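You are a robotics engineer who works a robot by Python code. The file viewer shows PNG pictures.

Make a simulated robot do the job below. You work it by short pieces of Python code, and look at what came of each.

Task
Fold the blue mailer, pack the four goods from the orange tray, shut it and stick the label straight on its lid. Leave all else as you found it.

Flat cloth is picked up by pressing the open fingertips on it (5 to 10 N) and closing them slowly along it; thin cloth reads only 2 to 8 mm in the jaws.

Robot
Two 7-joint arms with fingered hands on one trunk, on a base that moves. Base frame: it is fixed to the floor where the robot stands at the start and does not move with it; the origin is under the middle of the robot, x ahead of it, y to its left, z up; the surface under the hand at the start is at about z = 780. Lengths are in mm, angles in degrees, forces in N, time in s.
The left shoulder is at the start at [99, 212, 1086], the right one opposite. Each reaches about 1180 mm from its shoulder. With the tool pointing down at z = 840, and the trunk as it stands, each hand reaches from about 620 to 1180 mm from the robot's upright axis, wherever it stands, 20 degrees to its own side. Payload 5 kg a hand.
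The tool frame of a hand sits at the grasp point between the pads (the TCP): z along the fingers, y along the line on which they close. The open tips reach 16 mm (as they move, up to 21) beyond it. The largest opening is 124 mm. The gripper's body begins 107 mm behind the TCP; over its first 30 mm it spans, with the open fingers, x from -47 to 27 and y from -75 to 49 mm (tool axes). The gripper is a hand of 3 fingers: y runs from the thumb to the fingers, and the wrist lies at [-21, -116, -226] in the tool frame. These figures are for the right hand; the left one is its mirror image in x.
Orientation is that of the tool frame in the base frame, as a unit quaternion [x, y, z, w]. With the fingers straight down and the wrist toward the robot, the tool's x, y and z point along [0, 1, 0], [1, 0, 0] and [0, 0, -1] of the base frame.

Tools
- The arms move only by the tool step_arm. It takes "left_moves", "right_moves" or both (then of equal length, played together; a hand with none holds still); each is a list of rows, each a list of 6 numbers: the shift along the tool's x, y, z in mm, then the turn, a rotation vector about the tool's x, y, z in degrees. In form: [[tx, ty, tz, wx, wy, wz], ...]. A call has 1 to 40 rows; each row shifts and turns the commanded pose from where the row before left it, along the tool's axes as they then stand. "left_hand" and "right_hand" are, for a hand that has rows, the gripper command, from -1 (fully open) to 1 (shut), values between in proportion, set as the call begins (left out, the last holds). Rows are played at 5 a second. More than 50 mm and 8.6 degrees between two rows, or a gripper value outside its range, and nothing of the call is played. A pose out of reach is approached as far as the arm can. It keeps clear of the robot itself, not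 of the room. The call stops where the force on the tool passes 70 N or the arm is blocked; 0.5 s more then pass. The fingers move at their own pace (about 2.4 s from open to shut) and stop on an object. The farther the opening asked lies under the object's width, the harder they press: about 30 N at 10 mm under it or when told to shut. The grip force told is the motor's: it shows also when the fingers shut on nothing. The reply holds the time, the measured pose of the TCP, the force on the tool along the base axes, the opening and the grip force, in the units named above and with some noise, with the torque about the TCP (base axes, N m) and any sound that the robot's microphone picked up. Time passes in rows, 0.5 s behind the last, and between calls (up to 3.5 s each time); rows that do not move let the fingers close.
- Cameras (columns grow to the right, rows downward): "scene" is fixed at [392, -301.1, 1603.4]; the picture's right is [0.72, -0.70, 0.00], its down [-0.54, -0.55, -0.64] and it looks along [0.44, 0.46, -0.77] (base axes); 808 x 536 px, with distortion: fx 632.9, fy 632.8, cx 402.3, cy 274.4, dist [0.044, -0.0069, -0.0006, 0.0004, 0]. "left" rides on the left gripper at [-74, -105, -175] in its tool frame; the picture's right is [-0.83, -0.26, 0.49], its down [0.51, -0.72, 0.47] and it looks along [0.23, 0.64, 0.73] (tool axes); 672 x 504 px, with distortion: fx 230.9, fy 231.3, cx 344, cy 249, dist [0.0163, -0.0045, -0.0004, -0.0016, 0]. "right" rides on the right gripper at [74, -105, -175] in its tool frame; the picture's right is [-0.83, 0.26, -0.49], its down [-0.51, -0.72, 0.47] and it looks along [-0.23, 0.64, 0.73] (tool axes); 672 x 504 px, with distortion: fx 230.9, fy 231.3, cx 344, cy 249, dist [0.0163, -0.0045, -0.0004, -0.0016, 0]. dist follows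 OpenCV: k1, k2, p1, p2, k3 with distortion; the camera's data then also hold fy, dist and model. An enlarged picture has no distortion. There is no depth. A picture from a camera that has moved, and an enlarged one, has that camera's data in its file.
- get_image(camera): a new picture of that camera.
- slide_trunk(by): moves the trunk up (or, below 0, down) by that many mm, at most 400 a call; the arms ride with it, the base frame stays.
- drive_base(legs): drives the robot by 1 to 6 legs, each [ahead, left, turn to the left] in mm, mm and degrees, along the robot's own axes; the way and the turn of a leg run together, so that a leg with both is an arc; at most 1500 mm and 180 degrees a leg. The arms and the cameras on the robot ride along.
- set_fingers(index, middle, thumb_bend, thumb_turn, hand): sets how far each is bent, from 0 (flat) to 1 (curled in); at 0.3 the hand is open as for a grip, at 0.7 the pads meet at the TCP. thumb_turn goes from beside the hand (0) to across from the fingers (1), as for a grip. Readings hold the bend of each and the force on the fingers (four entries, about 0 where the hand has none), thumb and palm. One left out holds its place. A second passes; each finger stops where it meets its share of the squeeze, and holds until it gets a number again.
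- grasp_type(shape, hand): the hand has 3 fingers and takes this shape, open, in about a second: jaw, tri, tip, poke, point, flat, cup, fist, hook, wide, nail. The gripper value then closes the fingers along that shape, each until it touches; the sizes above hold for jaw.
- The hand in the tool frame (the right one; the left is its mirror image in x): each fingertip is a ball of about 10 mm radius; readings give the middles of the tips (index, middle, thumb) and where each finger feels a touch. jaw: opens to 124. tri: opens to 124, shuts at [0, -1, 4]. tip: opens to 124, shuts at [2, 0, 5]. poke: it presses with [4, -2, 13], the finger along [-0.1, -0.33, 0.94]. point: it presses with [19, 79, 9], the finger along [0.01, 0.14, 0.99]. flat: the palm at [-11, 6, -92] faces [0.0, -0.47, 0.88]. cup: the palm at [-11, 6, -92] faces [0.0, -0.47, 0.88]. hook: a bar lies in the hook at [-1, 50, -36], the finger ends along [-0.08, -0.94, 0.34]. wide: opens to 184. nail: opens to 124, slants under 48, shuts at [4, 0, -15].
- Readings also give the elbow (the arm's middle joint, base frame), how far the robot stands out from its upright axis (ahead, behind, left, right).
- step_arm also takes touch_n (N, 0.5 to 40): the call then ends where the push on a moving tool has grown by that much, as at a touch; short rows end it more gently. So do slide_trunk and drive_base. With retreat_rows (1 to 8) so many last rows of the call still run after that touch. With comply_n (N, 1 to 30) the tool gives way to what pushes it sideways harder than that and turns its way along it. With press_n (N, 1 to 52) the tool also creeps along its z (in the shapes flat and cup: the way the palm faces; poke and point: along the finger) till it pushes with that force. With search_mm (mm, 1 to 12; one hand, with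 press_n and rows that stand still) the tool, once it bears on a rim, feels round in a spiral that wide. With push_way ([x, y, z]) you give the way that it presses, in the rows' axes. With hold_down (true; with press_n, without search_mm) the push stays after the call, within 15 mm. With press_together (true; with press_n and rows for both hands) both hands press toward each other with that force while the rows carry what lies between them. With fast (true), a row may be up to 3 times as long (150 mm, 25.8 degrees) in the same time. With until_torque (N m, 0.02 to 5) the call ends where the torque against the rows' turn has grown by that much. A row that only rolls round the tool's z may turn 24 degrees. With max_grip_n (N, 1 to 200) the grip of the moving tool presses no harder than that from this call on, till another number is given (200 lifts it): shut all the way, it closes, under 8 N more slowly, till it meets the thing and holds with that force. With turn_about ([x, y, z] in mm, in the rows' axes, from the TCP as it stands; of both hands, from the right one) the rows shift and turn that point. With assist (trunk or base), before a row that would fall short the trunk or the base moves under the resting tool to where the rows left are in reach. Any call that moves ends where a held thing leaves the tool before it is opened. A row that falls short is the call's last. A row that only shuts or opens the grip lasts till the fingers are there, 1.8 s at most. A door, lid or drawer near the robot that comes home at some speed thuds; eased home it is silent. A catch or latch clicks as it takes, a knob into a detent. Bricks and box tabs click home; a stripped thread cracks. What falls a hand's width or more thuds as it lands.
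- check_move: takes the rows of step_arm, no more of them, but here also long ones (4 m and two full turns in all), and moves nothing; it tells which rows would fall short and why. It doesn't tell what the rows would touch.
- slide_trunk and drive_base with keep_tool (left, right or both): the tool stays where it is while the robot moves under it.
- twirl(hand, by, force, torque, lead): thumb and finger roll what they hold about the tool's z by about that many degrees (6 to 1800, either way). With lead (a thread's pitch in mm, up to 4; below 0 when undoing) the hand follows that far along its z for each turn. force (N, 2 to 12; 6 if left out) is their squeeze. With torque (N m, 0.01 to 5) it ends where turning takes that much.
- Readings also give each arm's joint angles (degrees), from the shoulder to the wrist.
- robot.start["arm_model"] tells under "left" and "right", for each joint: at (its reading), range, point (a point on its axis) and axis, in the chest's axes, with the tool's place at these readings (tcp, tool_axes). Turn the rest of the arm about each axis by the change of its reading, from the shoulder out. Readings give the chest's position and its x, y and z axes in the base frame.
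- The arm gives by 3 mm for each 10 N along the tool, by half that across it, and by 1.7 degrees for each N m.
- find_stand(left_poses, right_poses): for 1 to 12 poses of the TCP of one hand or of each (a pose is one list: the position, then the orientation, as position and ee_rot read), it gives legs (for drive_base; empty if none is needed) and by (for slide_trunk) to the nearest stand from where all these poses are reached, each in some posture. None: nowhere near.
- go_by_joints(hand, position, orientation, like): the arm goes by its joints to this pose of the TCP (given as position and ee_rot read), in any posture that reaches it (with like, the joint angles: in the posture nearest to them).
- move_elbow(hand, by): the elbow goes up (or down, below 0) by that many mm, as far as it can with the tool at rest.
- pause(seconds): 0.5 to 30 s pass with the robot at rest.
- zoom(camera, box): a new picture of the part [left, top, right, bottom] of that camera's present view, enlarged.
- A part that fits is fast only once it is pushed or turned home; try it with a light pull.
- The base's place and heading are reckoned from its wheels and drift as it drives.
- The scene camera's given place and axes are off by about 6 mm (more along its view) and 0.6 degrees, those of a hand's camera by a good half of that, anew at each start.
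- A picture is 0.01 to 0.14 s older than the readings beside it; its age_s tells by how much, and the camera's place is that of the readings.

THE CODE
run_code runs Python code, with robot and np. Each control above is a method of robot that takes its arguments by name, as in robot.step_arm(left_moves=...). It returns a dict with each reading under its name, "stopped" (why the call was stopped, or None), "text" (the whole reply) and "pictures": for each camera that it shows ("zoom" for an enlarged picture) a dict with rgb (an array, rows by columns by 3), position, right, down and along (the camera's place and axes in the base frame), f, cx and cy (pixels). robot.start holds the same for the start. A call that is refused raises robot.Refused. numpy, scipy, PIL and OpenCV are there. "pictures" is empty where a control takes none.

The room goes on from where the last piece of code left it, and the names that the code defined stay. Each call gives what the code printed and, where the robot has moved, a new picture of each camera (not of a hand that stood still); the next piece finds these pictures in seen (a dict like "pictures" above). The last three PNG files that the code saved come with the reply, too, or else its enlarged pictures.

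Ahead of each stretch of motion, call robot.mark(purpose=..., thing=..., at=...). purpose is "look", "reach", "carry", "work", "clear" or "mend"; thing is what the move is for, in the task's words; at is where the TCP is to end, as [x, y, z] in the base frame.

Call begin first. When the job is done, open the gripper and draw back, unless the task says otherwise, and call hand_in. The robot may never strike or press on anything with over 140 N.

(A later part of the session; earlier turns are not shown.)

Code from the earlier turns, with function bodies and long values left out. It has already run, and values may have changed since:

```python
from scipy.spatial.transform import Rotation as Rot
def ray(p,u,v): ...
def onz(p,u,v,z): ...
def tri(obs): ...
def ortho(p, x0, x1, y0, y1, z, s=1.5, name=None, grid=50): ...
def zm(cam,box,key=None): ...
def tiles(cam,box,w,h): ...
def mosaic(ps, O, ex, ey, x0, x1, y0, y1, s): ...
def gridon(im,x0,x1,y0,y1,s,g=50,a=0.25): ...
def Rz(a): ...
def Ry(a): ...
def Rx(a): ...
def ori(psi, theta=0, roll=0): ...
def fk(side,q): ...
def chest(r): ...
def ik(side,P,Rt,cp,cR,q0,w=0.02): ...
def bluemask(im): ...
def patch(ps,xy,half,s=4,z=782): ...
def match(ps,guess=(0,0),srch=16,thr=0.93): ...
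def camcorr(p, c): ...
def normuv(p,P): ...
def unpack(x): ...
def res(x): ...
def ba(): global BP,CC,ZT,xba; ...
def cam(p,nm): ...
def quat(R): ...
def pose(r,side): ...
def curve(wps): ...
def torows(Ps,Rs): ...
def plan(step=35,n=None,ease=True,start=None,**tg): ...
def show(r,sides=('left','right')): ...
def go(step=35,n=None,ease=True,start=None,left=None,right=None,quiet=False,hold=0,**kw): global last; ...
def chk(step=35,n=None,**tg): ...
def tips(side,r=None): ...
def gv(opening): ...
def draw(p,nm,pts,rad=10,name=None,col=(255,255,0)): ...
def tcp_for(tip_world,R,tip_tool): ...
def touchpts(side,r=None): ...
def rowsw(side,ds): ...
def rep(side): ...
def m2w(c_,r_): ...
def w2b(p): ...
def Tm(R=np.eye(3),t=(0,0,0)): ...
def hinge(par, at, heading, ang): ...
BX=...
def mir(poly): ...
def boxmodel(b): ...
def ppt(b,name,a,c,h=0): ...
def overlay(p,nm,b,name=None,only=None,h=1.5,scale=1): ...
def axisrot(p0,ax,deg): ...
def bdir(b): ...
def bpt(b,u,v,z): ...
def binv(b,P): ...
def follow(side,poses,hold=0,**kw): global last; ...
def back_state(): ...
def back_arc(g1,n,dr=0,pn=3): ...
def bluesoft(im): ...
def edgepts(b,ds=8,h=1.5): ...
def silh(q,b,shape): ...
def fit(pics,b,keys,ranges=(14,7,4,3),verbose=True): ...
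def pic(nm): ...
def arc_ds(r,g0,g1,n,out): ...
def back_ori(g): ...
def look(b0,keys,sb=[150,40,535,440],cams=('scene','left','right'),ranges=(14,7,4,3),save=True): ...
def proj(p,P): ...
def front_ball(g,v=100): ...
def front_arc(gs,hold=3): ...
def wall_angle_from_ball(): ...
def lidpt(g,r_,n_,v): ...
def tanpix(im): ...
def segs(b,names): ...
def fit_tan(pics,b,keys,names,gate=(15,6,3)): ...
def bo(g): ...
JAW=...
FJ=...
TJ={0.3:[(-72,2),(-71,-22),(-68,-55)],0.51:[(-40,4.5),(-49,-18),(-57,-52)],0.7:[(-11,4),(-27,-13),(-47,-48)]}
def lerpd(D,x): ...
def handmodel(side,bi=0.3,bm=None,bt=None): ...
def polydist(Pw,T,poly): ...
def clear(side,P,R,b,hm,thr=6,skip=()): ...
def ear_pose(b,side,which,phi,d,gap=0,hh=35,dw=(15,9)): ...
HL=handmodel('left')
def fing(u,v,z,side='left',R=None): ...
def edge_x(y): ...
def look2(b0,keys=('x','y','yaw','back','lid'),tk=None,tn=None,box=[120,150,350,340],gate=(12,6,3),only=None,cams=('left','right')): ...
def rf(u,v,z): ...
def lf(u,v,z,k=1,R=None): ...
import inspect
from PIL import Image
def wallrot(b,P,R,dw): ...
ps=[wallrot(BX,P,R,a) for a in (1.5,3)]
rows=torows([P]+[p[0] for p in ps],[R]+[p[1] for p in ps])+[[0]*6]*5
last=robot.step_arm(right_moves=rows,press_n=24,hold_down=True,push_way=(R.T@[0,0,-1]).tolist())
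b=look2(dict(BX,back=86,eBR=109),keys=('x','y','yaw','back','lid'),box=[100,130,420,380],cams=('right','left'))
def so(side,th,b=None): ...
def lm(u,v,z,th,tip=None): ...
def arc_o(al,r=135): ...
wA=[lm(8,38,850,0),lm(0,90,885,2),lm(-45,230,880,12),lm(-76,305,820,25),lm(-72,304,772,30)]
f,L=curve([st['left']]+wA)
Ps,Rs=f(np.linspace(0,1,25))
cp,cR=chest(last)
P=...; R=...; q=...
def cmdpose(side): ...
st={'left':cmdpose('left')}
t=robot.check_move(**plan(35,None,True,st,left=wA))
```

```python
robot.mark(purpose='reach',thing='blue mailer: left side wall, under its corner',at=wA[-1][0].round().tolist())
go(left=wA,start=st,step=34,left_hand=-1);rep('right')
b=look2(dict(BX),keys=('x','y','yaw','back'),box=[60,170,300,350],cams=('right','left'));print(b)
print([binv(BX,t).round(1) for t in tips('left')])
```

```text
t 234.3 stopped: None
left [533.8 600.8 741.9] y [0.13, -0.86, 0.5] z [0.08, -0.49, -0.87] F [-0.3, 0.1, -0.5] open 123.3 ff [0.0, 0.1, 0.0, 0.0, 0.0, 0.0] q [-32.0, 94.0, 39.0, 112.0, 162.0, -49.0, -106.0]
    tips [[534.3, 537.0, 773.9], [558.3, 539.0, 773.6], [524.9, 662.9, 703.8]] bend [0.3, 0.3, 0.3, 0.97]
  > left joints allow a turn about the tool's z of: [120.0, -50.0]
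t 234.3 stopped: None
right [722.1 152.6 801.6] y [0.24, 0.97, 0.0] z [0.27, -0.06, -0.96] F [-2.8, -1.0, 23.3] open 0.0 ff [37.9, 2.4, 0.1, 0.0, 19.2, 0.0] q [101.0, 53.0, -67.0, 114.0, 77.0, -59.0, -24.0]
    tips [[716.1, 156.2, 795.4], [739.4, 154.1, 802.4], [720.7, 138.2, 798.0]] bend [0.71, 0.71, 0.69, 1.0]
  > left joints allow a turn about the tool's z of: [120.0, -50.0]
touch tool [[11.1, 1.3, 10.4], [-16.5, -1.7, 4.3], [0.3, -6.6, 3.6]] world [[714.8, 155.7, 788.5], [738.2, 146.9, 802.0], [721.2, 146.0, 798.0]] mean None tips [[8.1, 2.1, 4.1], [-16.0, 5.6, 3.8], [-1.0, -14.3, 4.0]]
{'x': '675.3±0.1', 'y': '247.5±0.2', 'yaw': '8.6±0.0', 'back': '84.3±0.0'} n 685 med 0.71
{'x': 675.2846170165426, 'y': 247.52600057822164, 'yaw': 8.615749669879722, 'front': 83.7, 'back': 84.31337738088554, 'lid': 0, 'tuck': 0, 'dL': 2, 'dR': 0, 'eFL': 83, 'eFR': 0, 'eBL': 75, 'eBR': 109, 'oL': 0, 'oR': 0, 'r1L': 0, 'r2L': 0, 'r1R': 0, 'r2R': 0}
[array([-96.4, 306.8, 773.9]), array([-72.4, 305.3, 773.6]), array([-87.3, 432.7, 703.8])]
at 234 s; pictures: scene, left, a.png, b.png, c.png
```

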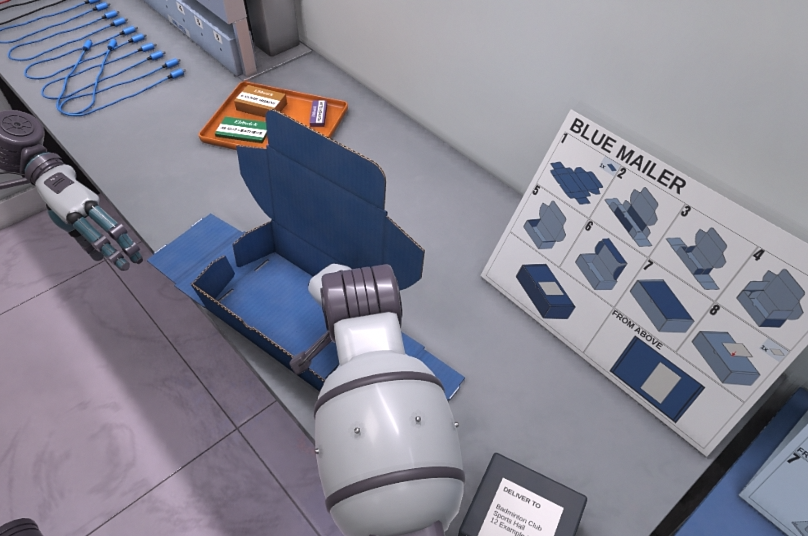

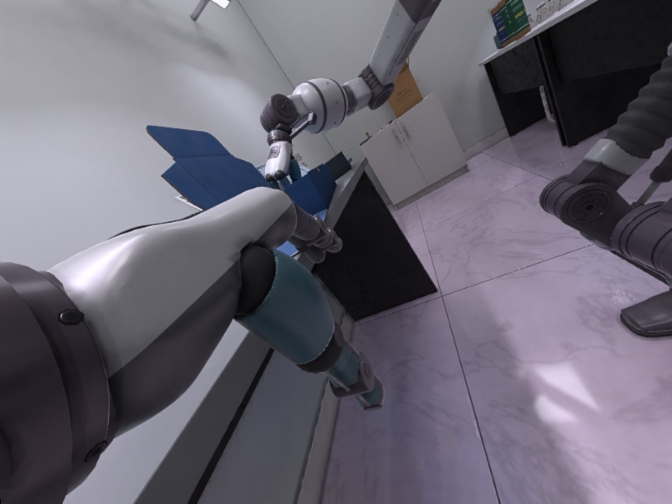

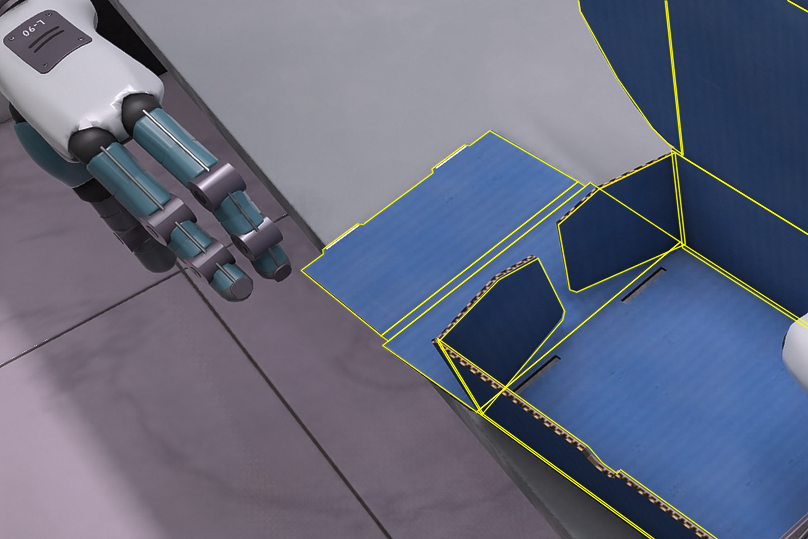

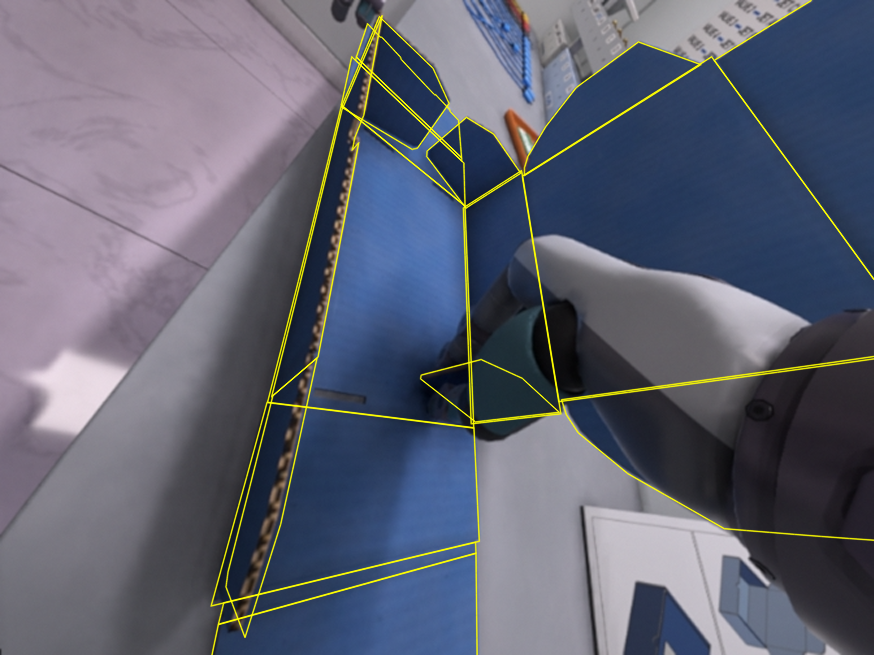

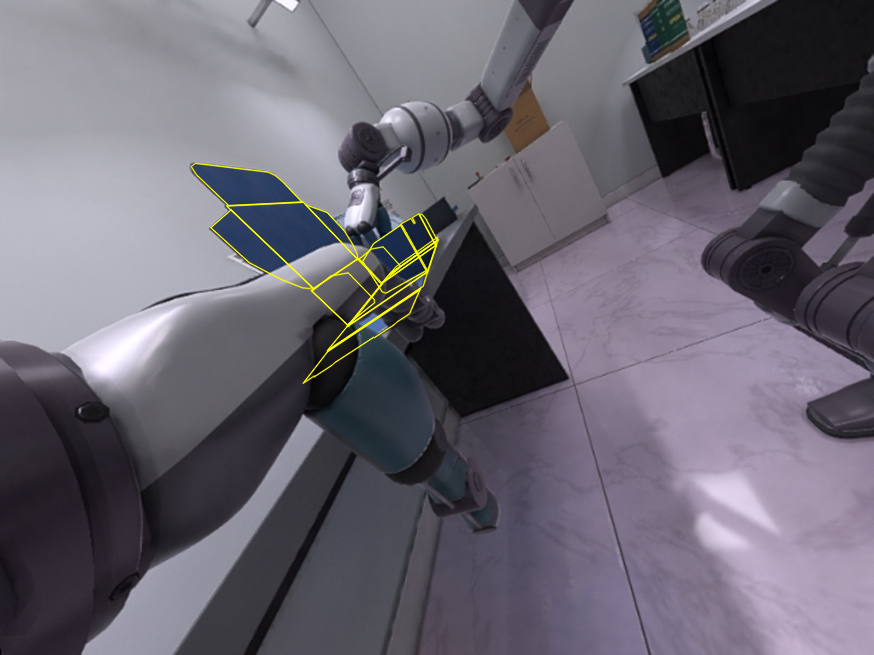

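```python
from PIL import ImageDraw
def marks(p,nm,pts,fn,scale=1,lines=()):
    q=cam(p,nm);im=Image.fromarray(p['rgb']);im=im.resize((int(im.width*scale),int(im.height*scale)),Image.LANCZOS);d=ImageDraw.Draw(im)
    for X in pts:
        x,y=(proj(q,np.array([X],float))[0]+0.5)*scale;d.ellipse([x-2,y-2,x+2,y+2],fill=(255,0,0))
    for L in lines:
        uv=(proj(q,np.array(L,float))+0.5)*scale;d.line([tuple(a) for a in uv],fill=(255,255,0))
    im.save(fn)
E=[(edge_x(y),y,780) for y in range(100,800,15)]
marks(zm('scene',[100,210,200,300]),'scene',E+list(tips('left')),'a.png')
marks(zm('left',[200,140,400,420]),'left',E+list(tips('left')),'b.png')
```

```text
at 234 s; pictures: a.png, b.png
```

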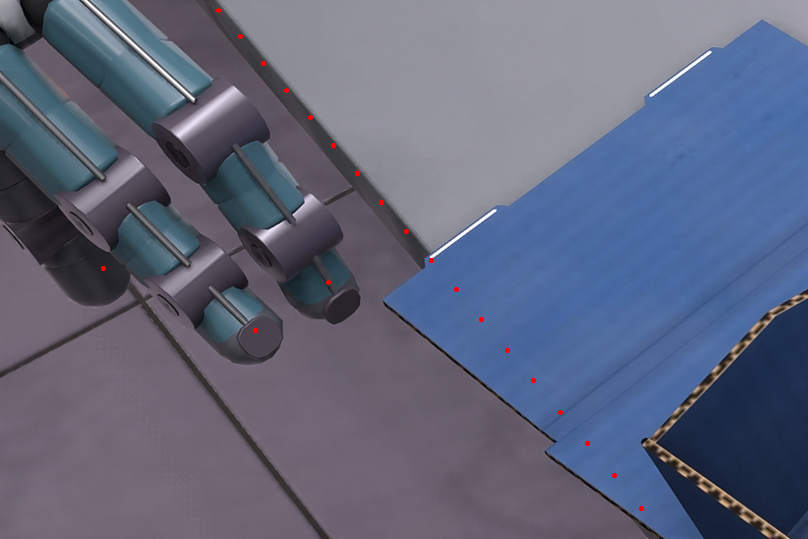

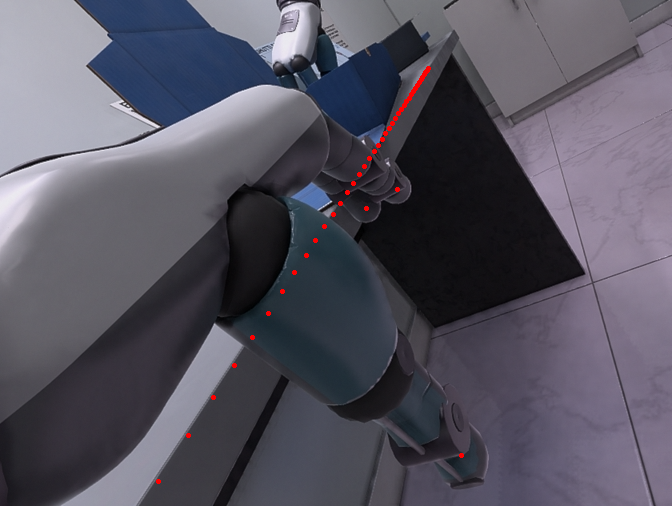

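```python
BX.update(x=675.0,y=247.5,yaw=8.55,back=84.4)
wB=[lm(-70,294,764,30),lm(-66,274,759,30),lm(-66,270,768,30),lm(-66,268,792,30),lm(-60,*arc_o(20),28),lm(-50,*arc_o(35),22)]
f,L=curve([pose(last,'left')]+wB);Ps,Rs=f(np.linspace(0,1,20))
for P,R in zip(Ps,Rs):
    Pw=P+HL[1]@R.T;dx=edge_x(Pw[:,1])-Pw[:,0];dz=Pw[:,2]-780
    dt=np.hypot(np.maximum(dx,0),np.maximum(dz,0))-HL[2]
    print(binv(BX,P+R@JAW['left'][1]).round(),HL[0][dt.argmin()],dt.min().round(1),end='; ')
chk(left=wB,step=10)
robot.mark(purpose='work',thing='blue mailer: raise the left side wall',at=wB[-1][0].round().tolist())
go(left=wB,step=9,touch_n=8);rep('left')
b=look2(dict(BX,oL=35),keys=('x','y','yaw','oL','r1L'),box=[60,150,300,350],cams=('right','left'));print(b)
```

```text
[-72. 307. 773.] middletip 15.2; [-71. 301. 768.] middletip 13.4; [-70. 295. 764.] middletip 11.2; [-69. 287. 762.] middletip 8.3; [-67. 279. 760.] middletip 5.0; [-66. 273. 759.] middletip 3.2; [-66. 270. 767.] middletip 2.6; [-66. 269. 774.] middletip 2.4; [-66. 269. 782.] middletip 2.6; [-66. 268. 789.] middletip 5.7; [-66. 267. 796.] middletip 10.2; [-64. 264. 802.] middletip 14.7; [-63. 260. 808.] middletip 19.6; [-61. 256. 814.] middletip 25.1; [-59. 253. 820.] thumb0 30.7; [-57. 250. 826.] thumb0 29.2; [-56. 248. 832.] thumb0 27.5; [-54. 245. 838.] thumbtip 25.8; [-52. 243. 844.] thumbtip 25.3; [-50. 241. 850.] thumbtip 26.8; every row is in reach
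left fingertips at the last pose, as now bent (base frame): [[566.0, 473.0, 850.0], [589.0, 475.0, 849.0], [554.0, 607.0, 798.0]]
t 236.1 stopped: stopped in row 4 (left hand): the force on the tool changed by as much as was asked; the commanded pose now lies on the row's line, as far along as the tool got
left [538.3 580.3 731.7] y [0.13, -0.86, 0.5] z [0.08, -0.5, -0.86] F [-1.4, 3.0, 0.5] open 123.5 ff [0.0, 3.0, 0.0, 0.1, 0.0, 0.1] q [-36.0, 96.0, 43.0, 112.0, 164.0, -46.0, -108.0]
    tips [[538.8, 516.6, 763.8], [562.7, 519.8, 763.0], [529.5, 642.4, 693.5]] bend [0.3, 0.31, 0.29, 0.97]
  > left joints allow a turn about the tool's z of: [120.0, -40.0]
  > stopped in row 4 (left hand): the force on the tool changed by as much as was asked; the commanded pose now lies on the row's line, as far along as the tool got
t 236.1 stopped: stopped in row 4 (left hand): the force on the tool changed by as much as was asked; the commanded pose now lies on the row's line, as far along as the tool got
left [538.3 580.3 731.7] y [0.13, -0.86, 0.5] z [0.08, -0.5, -0.86] F [-1.4, 3.0, 0.5] open 123.5 ff [0.0, 3.0, 0.0, 0.1, 0.0, 0.1] q [-36.0, 96.0, 43.0, 112.0, 164.0, -46.0, -108.0]
    tips [[538.8, 516.6, 763.8], [562.7, 519.8, 763.0], [529.5, 642.4, 693.5]] bend [0.3, 0.31, 0.29, 0.97]
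  > left joints allow a turn about the tool's z of: [120.0, -40.0]
  > stopped in row 4 (left hand): the force on the tool changed by as much as was asked; the commanded pose now lies on the row's line, as far along as the tool got
touch tool [None, [17.1, 89.0, -8.1], None] world [[565.8, 510.7, 783.4]] mean None tips [[-8.8, 70.7, 3.9], [15.3, 70.5, 4.8], [0.3, -73.4, 1.6]]
{'x': '675.0±0.1', 'y': '246.4±0.3', 'yaw': '8.7±0.0', 'oL': '1.5±0.6', 'r1L': '140.4±2.1'} n 605 med 0.67
{'x': 675.0491362957599, 'y': 246.43710956144236, 'yaw': 8.703644099426171, 'front': 83.7, 'back': 84.4, 'lid': 0, 'tuck': 0, 'dL': 2, 'dR': 0, 'eFL': 83, 'eFR': 0, 'eBL': 75, 'eBR': 109, 'oL': 1.5084219569532833, 'oR': 0, 'r1L': 140.41949538352614, 'r2L': 0, 'r1R': 0, 'r2R': 0}
at 236 s; pictures: scene, left, a.png, b.png, c.png
```

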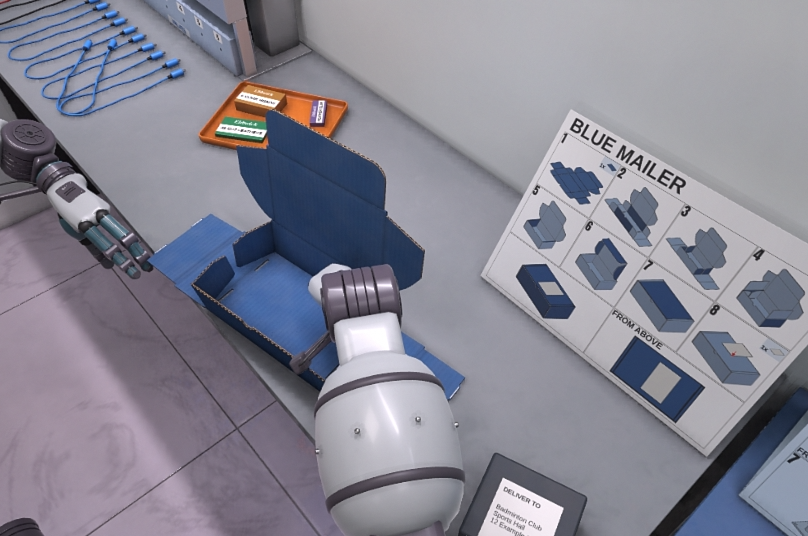

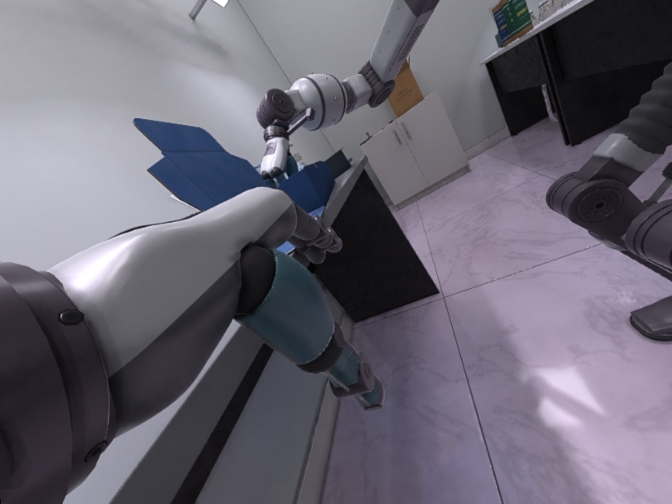

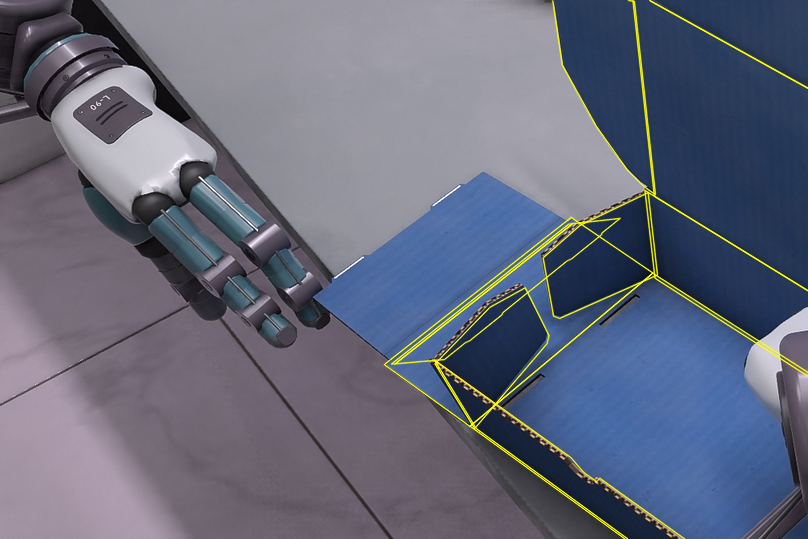

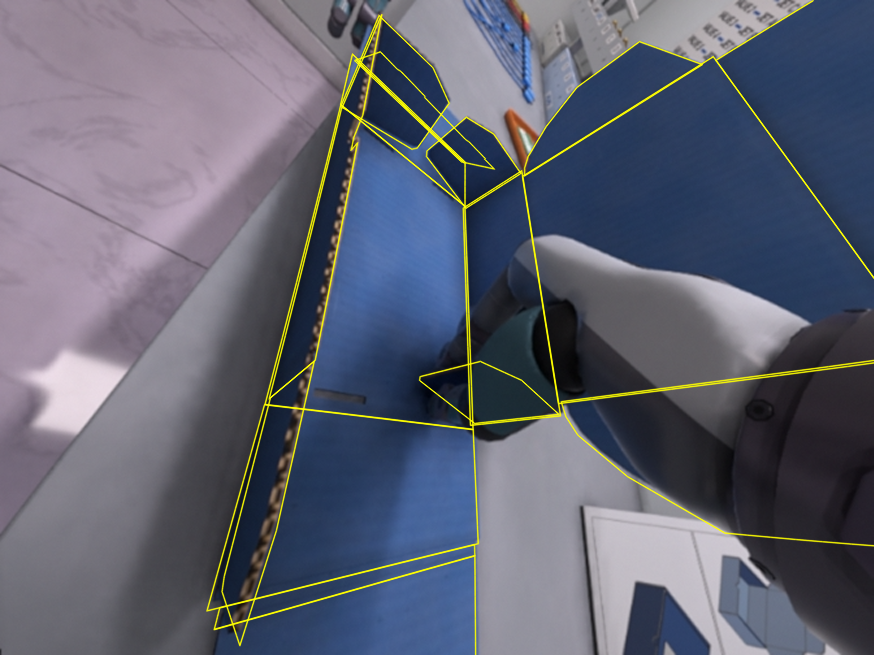

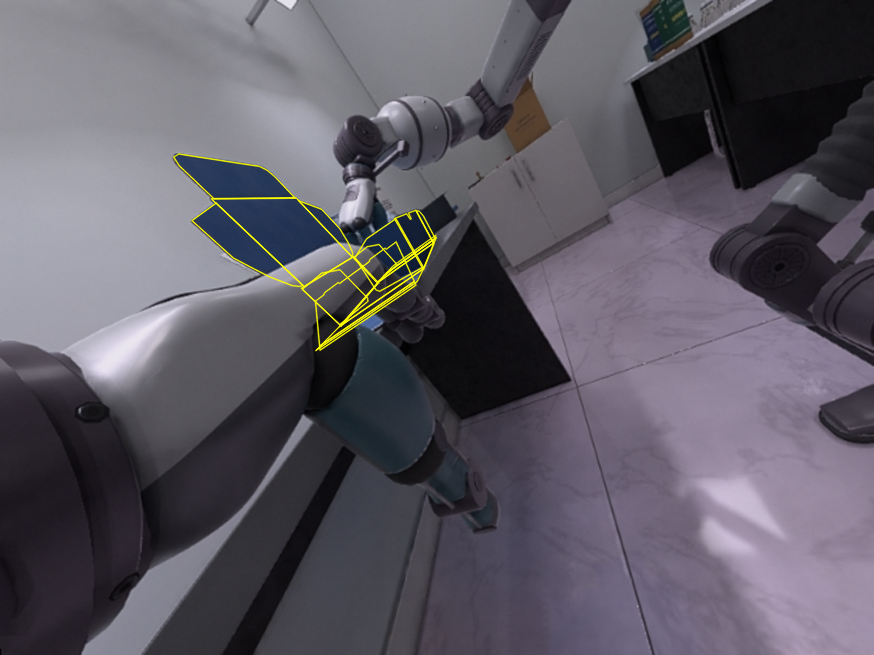

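```python
P,R=pose(last,'left')
def tl_(x,y,z): return P+R@np.array([x,y,z],float)
A=[tl_(x,*j) for x in (-8.7,15.4) for j in FJ[0.3]+[(28,-82)]]
L1=[[tl_(x,*j) for j in [(71,4.6),(80,-17),(70,-48),(28,-82)]] for x in (-8.7,15.4)]
marks(zm('scene',[70,200,190,300]),'scene',A,'a.png',lines=L1)
marks(zm('left',[220,170,370,300]),'left',A,'b.png',lines=L1)
marks(zm('right',[230,0,330,70]),'right',A,'c.png',lines=L1)
```

```text
at 236 s; pictures: a.png, b.png, c.png
```

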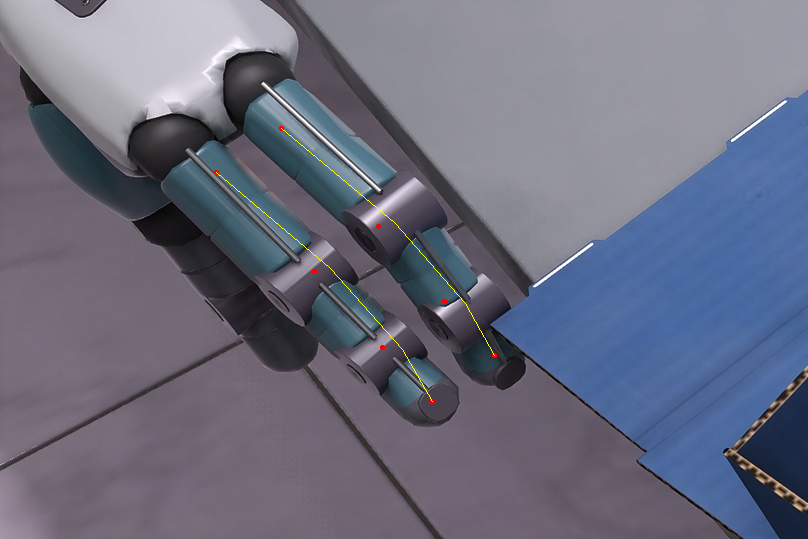

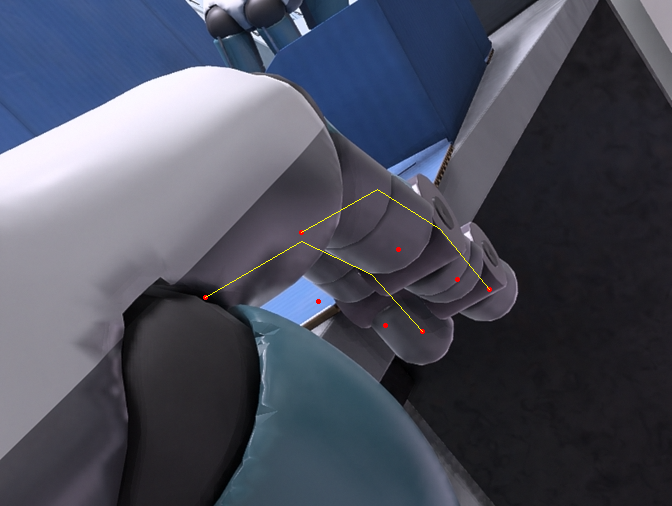

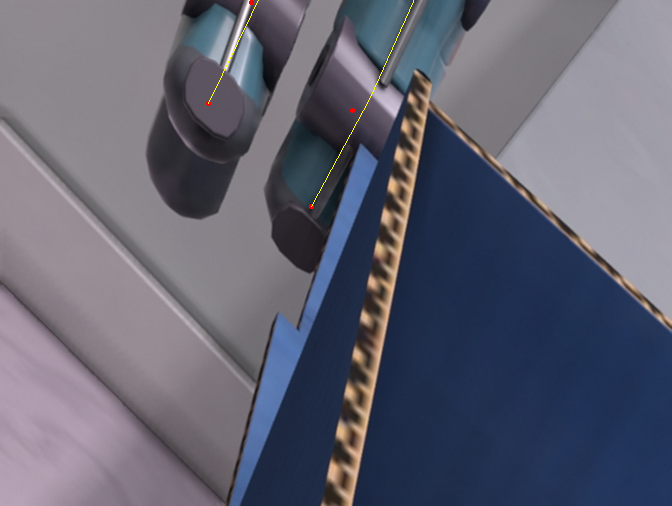

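```python
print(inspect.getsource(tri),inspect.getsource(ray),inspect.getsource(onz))
qs=cam(zm('scene',[70,200,190,300]),'scene');ql=cam(zm('left',[220,170,370,300]),'left');qr=cam(zm('right',[230,0,330,70]),'right')
def tri2(obs):
    A=np.zeros((3,3));c=np.zeros(3);Ls=[]
    for q,uv in obs:
        d=np.array(ray(q,uv)).reshape(-1)[-3:];d/=np.linalg.norm(d);M=np.eye(3)-np.outer(d,d);A+=M;c+=M@q['position'];Ls.append((M,q['position']))
    X=np.linalg.solve(A,c);return X,[round(float(np.linalg.norm(M@(X-o))),1) for M,o in Ls]
for nm,obs in (('iPIP',[(qs,(273,301)),(ql,(438,208))]),('iDIP',[(qs,(357,372)),(ql,(487,246))]),('mDIP',[(qs,(438,333)),(qr,(320,68))]),('iEnd',[(qs,(438,403)),(qr,(214,97))]),('mEnd',[(qs,(510,375)),(qr,(300,237))])):
    X,e=tri2(obs);print(nm,(R.T@(X-P)).round(1),e)
```

```text
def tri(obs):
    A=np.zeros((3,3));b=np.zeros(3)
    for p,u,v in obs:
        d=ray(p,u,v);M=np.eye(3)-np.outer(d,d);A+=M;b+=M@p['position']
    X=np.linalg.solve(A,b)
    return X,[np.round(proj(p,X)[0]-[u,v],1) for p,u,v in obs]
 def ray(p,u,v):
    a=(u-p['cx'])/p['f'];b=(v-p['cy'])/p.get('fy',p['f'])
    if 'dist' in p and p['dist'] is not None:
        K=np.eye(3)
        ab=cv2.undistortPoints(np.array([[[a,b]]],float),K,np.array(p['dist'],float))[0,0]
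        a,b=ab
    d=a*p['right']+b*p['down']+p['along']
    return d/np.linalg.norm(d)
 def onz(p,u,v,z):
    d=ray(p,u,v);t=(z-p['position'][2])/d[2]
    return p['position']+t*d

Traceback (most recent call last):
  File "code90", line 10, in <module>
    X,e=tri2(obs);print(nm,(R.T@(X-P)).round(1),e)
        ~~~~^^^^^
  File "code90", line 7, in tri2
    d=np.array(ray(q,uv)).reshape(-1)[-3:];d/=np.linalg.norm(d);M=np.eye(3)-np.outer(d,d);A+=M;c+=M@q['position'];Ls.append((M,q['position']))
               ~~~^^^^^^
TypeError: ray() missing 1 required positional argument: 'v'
at 236 s; pictures: 524_zoom.png, 525_zoom.png, 526_zoom.png
```

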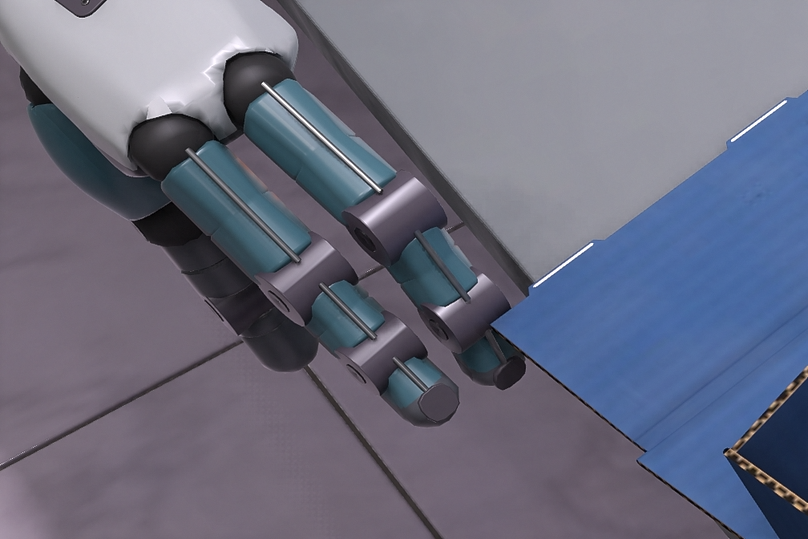

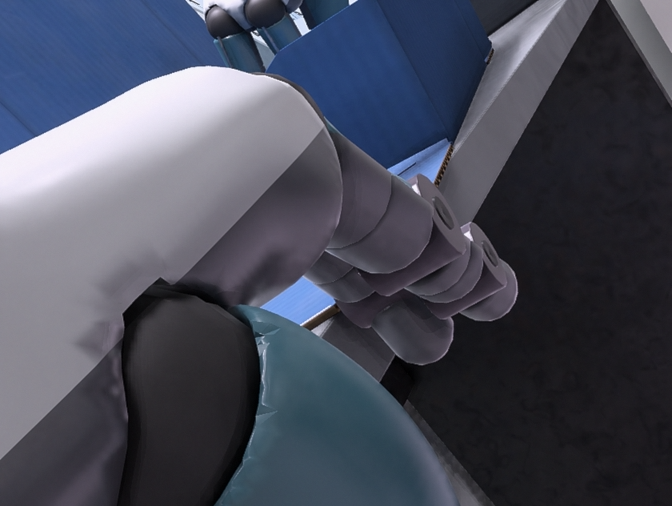

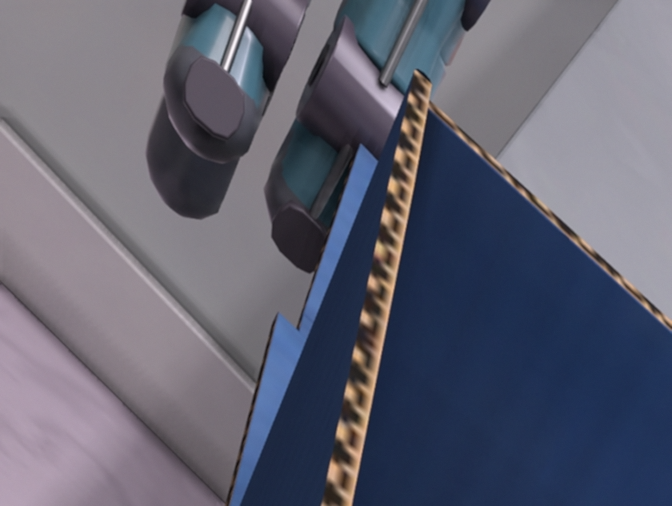

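```python
for nm,obs in (('iPIP',[(qs,276,301),(ql,443,209)]),('iDIP',[(qs,357,372),(ql,490,249)]),('mDIP',[(qs,438,331),(qr,320,68)]),('iEnd',[(qs,438,403),(qr,214,97)]),('mEnd',[(qs,510,375),(qr,300,237)])):
    X,e=tri(obs);print(nm,(R.T@(X-P)).round(1),e)
def onx(q,u,v,x):
    d=R.T@ray(q,u,v);o=R.T@(q['position']-P);return (o+d*(x-o[0])/d[0]).round(1)
for x in (2,3,4,5): print('mPIP',onx(qs,364,239,x),'mDIP',onx(qs,438,331,x))
```

```text
iPIP [-23.4  53.2 -45.2] [array([ 1.1, -1.9]), array([ 2.9, -0.5])]
iDIP [-20.1  64.5 -15.2] [array([ 0.3, -0.4]), array([ 0.6, -0.1])]
mDIP [  5.   76.6 -14.2] [array([ 1.4, -2. ]), array([-3.7, -1.7])]
iEnd [-9.  77.7  4. ] [array([ 0.9, -1.4]), array([-2.6, -1. ])]
mEnd [14.9 75.9 11.3] [array([ 1.1, -1.6]), array([-2.9, -1.2])]
mPIP [  2.   80.7 -52. ] mDIP [  2.   85.5 -16.6]
mPIP [  3.   76.8 -50.9] mDIP [  3.   81.6 -15.4]
mPIP [  4.   72.9 -49.9] mDIP [  4.   77.7 -14.3]
mPIP [  5.   69.  -48.9] mDIP [  5.   73.8 -13.1]
at 236 s; pictures: none, as the robot has not moved
```

```python
FM={0.0:[(135,-24),(115,-35),(88,-52)],0.3:[(71,4.9),(78,-14),(71,-49)],0.51:[(39,5),(56,-6),(68,-40)],0.7:[(10,5),(30,0),(55,-26)],1.0:[(-4,-60),(6,-40),(40,-25)]}
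FJ[0.3]=[(71,4.6),(64,-15),(53,-45)]
def handmodel(side,bi=0.3,bm=None,bt=None):
    bm=bi if bm is None else bm;bt=bi if bt is None else bt;sx=1 if side=='left' else -1;out=[]
    def chain(nm,pts,rs):
        for i in range(len(pts)-1):
            a=np.array(pts[i],float);c=np.array(pts[i+1],float);n=max(2,int(np.linalg.norm(c-a)/7))
            for t in np.linspace(0,1,n):
                p=a+(c-a)*t;out.append((nm+(str(i) if not(i==0 and t==0) else 'tip'),p*[sx,1,1],rs[i]+(rs[i+1]-rs[i])*t))
    for nm,x,bb,TB,mc in (('index',-8.7,bi,FJ,(28,-85)),('middle',15.4,bm,FM,(38,-90))):
        J=lerpd(TB,bb);chain(nm,[(x,*J[0]),(x,*J[1]),(x,*J[2]),(x,*mc)],[10,11,12,12])
    J=lerpd(TJ,bt);chain('thumb',[(0,*J[0]),(0,*J[1]),(0,*J[2]),(0,-55,-105)],[10,13,16,22])
    chain('palm',[(-6,22,-92),(2,-55,-150)],[19,24]);chain('palm',[(18,26,-96),(26,-55,-150)],[19,24])
    chain('wrist',[(21,-70,-165),(21,-92,-194),(21,-116,-226)],[38,45,62]);chain('cam',[(-74,-105,-175),(0,-90,-190)],[22,10])
    return [o[0] for o in out],np.array([o[1] for o in out]),np.array([o[2] for o in out])
HL=handmodel('left');HR=handmodel('right')
b=fit([(zm('scene',[120,150,420,380]),'scene'),(pic('right'),'right'),(pic('left'),'left')],dict(BX),['x','y','yaw','back']);BX.update(x=b['x'],y=b['y'],yaw=b['yaw'])
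DIP=np.array([15.4,78,-14.])
print(binv(BX,P+R@DIP).round(1))
wB=[lm(-69,293,768,30,DIP),lm(-67,284,757,30,DIP),lm(-66,273,754,30,DIP),lm(-66,270,772,30,DIP),lm(-66,265,798,30,DIP),lm(-63,*arc_o(20),29,DIP),lm(-52,*arc_o(35),24,DIP)]
f,L=curve([pose(last,'left')]+wB);Ps,Rs=f(np.linspace(0,1,20))
for P,R in zip(Ps,Rs):
    Pw=P+HL[1]@R.T;dx=edge_x(Pw[:,1])-Pw[:,0];dz=Pw[:,2]-780
    dt=np.hypot(np.maximum(dx,0),np.maximum(dz,0))-HL[2]
    print(binv(BX,P+R@DIP).round(),HL[0][dt.argmin()],dt.min().round(1),clear('left',P,R,BX,HL,thr=3).get('iL'))
chk(left=wB,step=10)
```

```text
{'x': '675.4±0.1', 'y': '246.6±0.3', 'yaw': '8.7±0.0', 'back': '84.6±0.1'} n 543 med 0.63
[-70.3 290.  783. ]
[-70. 290. 783.] middle0 9.9 ('middle0', -0.7)
[-70. 293. 775.] middle0 9.4 None
[-69. 293. 768.] middle0 8.9 None
[-68. 289. 761.] middle0 7.1 None
[-67. 282. 756.] middle0 4.7 None
[-66. 274. 754.] middle0 2.4 ('middle1', 1.5)
[-66. 272. 757.] middle0 1.9 ('middle1', -1.8)
[-66. 271. 767.] middle0 1.7 ('middle1', -8.8)
[-66. 269. 775.] middle0 1.5 ('middle1', -11.2)
[-66. 268. 783.] middletip 1.6 ('middle0', -10.8)
[-66. 267. 791.] middletip 1.3 ('middle0', -3.1)
[-66. 265. 798.] middletip 1.0 ('middletip', -8.5)
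[-65. 261. 805.] middletip 1.1 ('middletip', -7.8)
[-64. 257. 812.] middletip 4.1 ('middletip', -1.2)
[-63. 254. 818.] middletip 9.1 None
[-61. 251. 824.] middletip 14.6 None
[-59. 248. 831.] middletip 20.6 None
[-57. 245. 837.] middletip 26.8 None
[-55. 243. 843.] thumb0 25.4 None
[-52. 241. 850.] thumb0 23.0 None
every row is in reach
left fingertips at the last pose, as now bent (base frame): [[565.0, 473.0, 829.0], [589.0, 477.0, 828.0], [554.0, 606.0, 773.0]]
at 236 s; pictures: scene, 527_zoom.png
```

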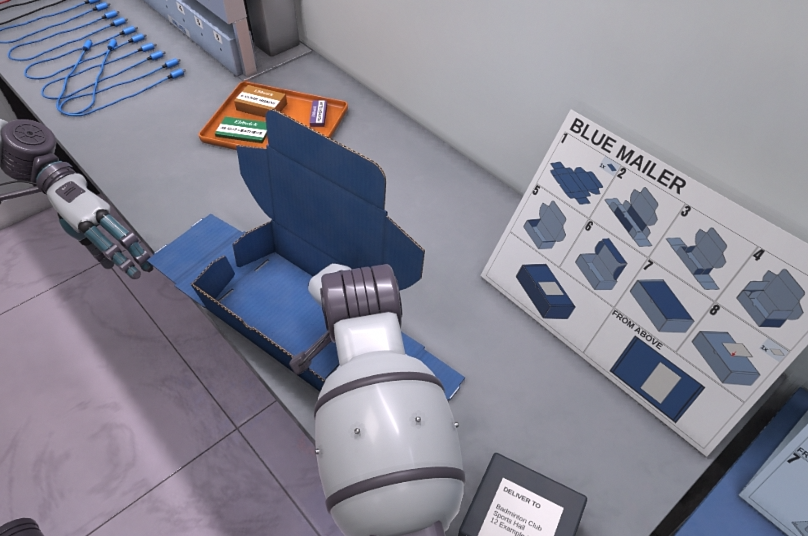

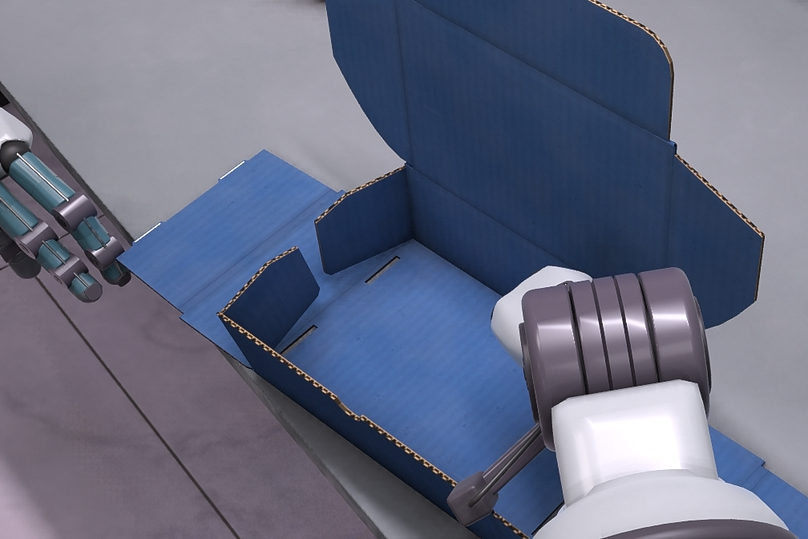

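```python
wB=[lm(-69,292,768,30,DIP),lm(-67,284,757,30,DIP),lm(-66.5,274,754,30,DIP),lm(-66.5,271,772,30,DIP),lm(-67,266,798,30,DIP),lm(-65,*arc_o(20),29,DIP),lm(-52,*arc_o(35),24,DIP)]
robot.mark(purpose='work',thing='blue mailer: raise the left side wall',at=wB[-1][0].round().tolist())
go(left=wB,step=9,touch_n=9,quiet=True);rep('left')
b=look2(dict(BX,oL=35),keys=('x','y','yaw','oL'),box=[60,150,300,350],cams=('right','left'));print(b)
```

```text
t 242.5 stopped: None
left [562.2 541.  804.2] y [0.14, -0.9, 0.41] z [0.06, -0.4, -0.91] F [-0.4, 1.5, -1.1] open 123.7 ff [0.1, 1.5, 0.0, 0.0, 0.1, 0.0] q [-39.0, 98.0, 58.0, 118.0, 148.0, -44.0, -83.0]
    tips [[563.4, 474.3, 829.5], [587.7, 477.1, 828.8], [552.6, 606.7, 772.8]] bend [0.3, 0.3, 0.3, 0.97]
  > left joints allow a turn about the tool's z of: [140.0, -30.0]
touch tool [None, [16.5, 88.3, -43.4], None] world [[588.0, 481.3, 879.8]] mean None tips [[-8.8, 70.7, 3.9], [15.7, 71.2, 4.9], [0.3, -73.4, 1.6]]
{'x': '675.6±0.1', 'y': '246.9±0.3', 'yaw': '8.6±0.0', 'oL': '31.1±0.4'} n 643 med 0.95
{'x': 675.6081078015008, 'y': 246.8624260771181, 'yaw': 8.568950753400328, 'front': 83.7, 'back': 84.4, 'lid': 0, 'tuck': 0, 'dL': 2, 'dR': 0, 'eFL': 83, 'eFR': 0, 'eBL': 75, 'eBR': 109, 'oL': 31.102468543517297, 'oR': 0, 'r1L': 0, 'r2L': 0, 'r1R': 0, 'r2R': 0}
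at 242 s; pictures: scene, left, a.png, b.png, c.png
```

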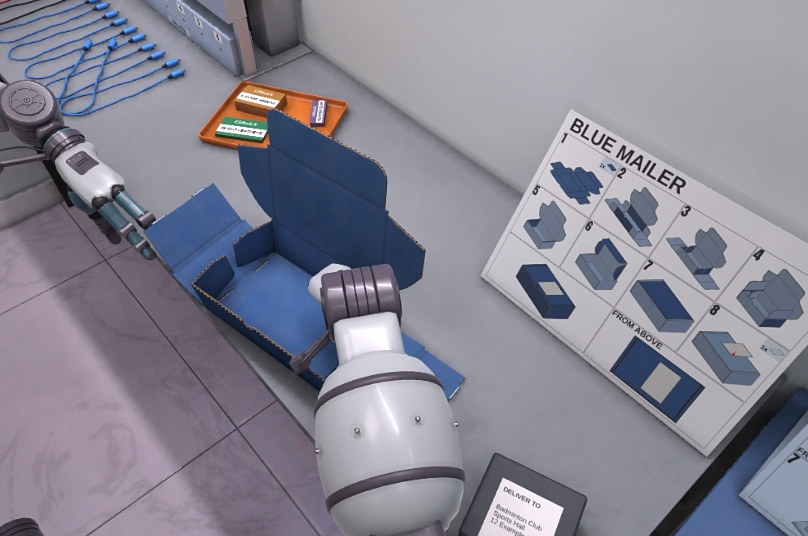

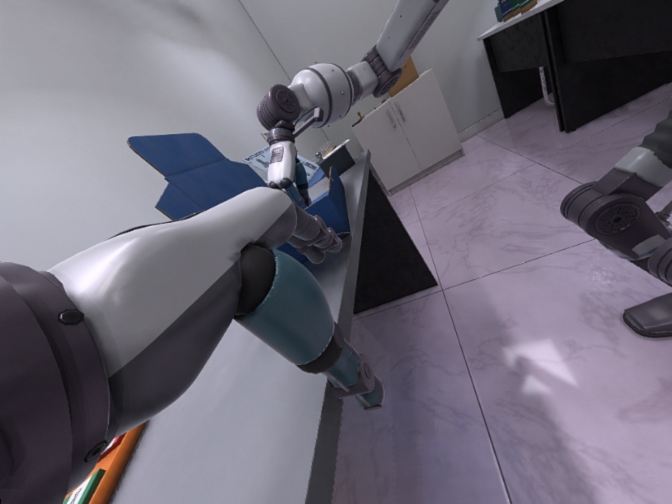

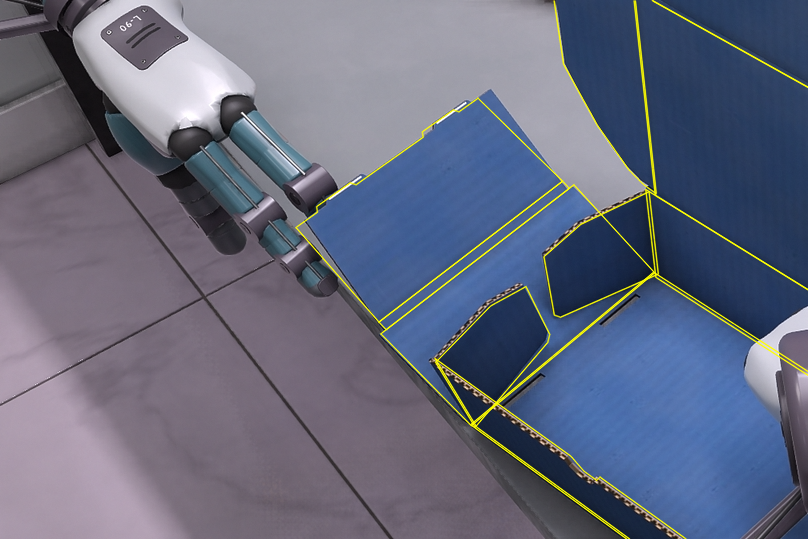

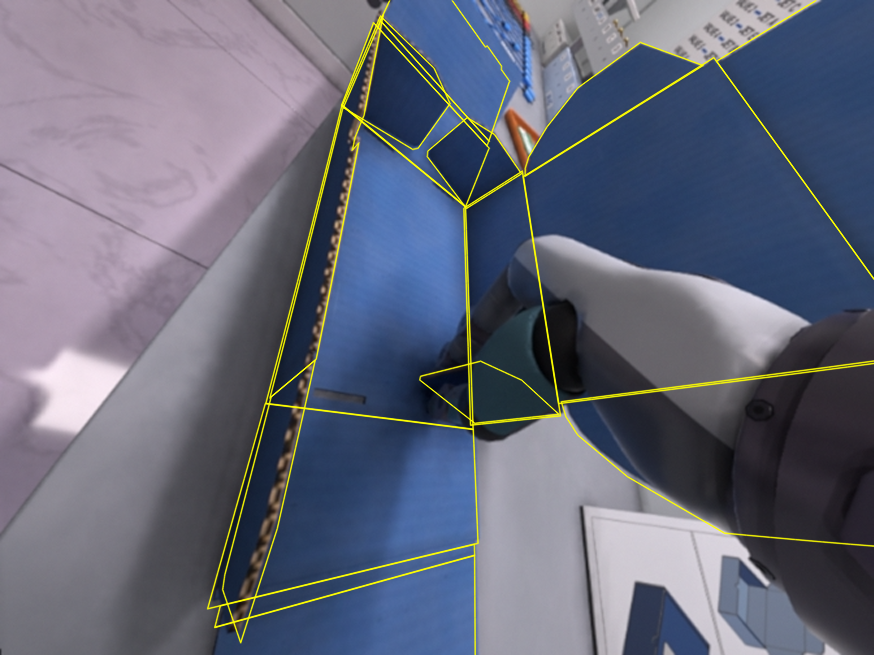

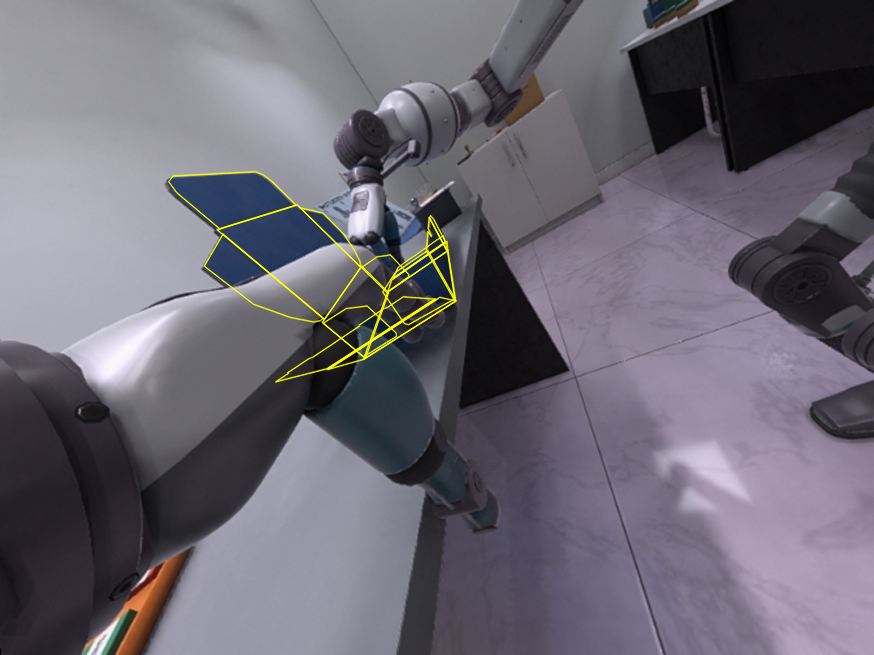

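```python
FM[0.3]=[(71,4.9),(78,-14),(76.5,-50)];HL=handmodel('left');HR=handmodel('right')
BX.update(x=675.5,y=246.8,yaw=8.6)
def roll1(be,r=61,off=11.5): a=np.radians(be);return 124-r*np.sin(a)+off*np.cos(a),781.5+75.8+r*np.cos(a)+off*np.sin(a)
wC=[lm(-32,*arc_o(50),16,DIP),lm(-10,*arc_o(65),8,DIP),lm(5,*arc_o(80),2,DIP),lm(6,*roll1(3,61,12.5),0,DIP),lm(6,*roll1(20,63,12.5),0,DIP),lm(6,*roll1(38,56),0)]
f,L=curve([pose(last,'left')]+wC);Ps,Rs=f(np.linspace(0,1,12))
for P,R in zip(Ps,Rs): print(binv(BX,P+R@DIP).round(),clear('left',P,R,BX,HL,thr=10,skip=('oL','iL','rimL')))
chk(left=wC,step=14)
robot.mark(purpose='work',thing='blue mailer: left side wall up, inner wall over',at=wC[-1][0].round().tolist())
go(left=wC,step=14,touch_n=10,quiet=True);rep('left')
b=look2(dict(BX,oL=90,r1L=25,r2L=13,eFL=90,eBL=90),keys=('x','y','yaw','back'),box=[120,150,320,330],cams=('right','left'));print(b)
```

```text
[-53. 242. 849.] {'table': ('thumbtip', -17.0)}
[-45. 234. 861.] {'table': ('thumbtip', 2.4)}
[-37. 225. 872.] {}
[-28. 215. 882.] {}
[-19. 204. 891.] {}
[-10. 192. 899.] {}
[ -2. 178. 906.] {}
[  4. 162. 912.] {}
[  6. 145. 917.] {}
[  6. 127. 920.] {}
[  6. 109. 922.] {}
[  6.  91. 927.] {}
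every row is in reach
left fingertips at the last pose, as now bent (base frame): [[645.0, 341.0, 908.0], [670.0, 344.0, 907.0], [632.0, 484.0, 910.0]]
t 251.1 stopped: None
left [642.9 412.2 913.5] y [0.15, -0.99, -0.0] z [-0.0, 0.0, -1.0] F [-1.2, 1.7, 0.4] open 121.4 ff [1.7, 0.8, 0.1, 0.0, 0.0, 0.0] q [-25.0, 124.0, 61.0, 115.0, 124.0, -48.0, -37.0]
    tips [[644.9, 341.0, 909.5], [669.6, 343.8, 908.5], [632.1, 484.8, 912.1]] bend [0.31, 0.3, 0.3, 0.97]
  > left joints allow a turn about the tool's z of: [120.0, -160.0]
touch tool [[-13.8, 80.3, 11.0], [11.2, 76.5, 15.2], None] world [[641.4, 330.8, 902.4], [665.5, 338.3, 898.1]] mean None tips [[-8.8, 70.7, 3.9], [16.0, 71.7, 4.8], [0.3, -73.4, 1.6]]
{'x': '674.7±0.1', 'y': '248.0±0.2', 'yaw': '8.6±0.1', 'back': '84.0±0.1'} n 534 med 0.89
{'x': 674.6971595258947, 'y': 247.9732406217062, 'yaw': 8.612288369895976, 'front': 83.7, 'back': 84.01499840042406, 'lid': 0, 'tuck': 0, 'dL': 2, 'dR': 0, 'eFL': 90, 'eFR': 0, 'eBL': 90, 'eBR': 109, 'oL': 90, 'oR': 0, 'r1L': 25, 'r2L': 13, 'r1R': 0, 'r2R': 0}
at 251 s; pictures: scene, left, a.png, b.png, c.png
```

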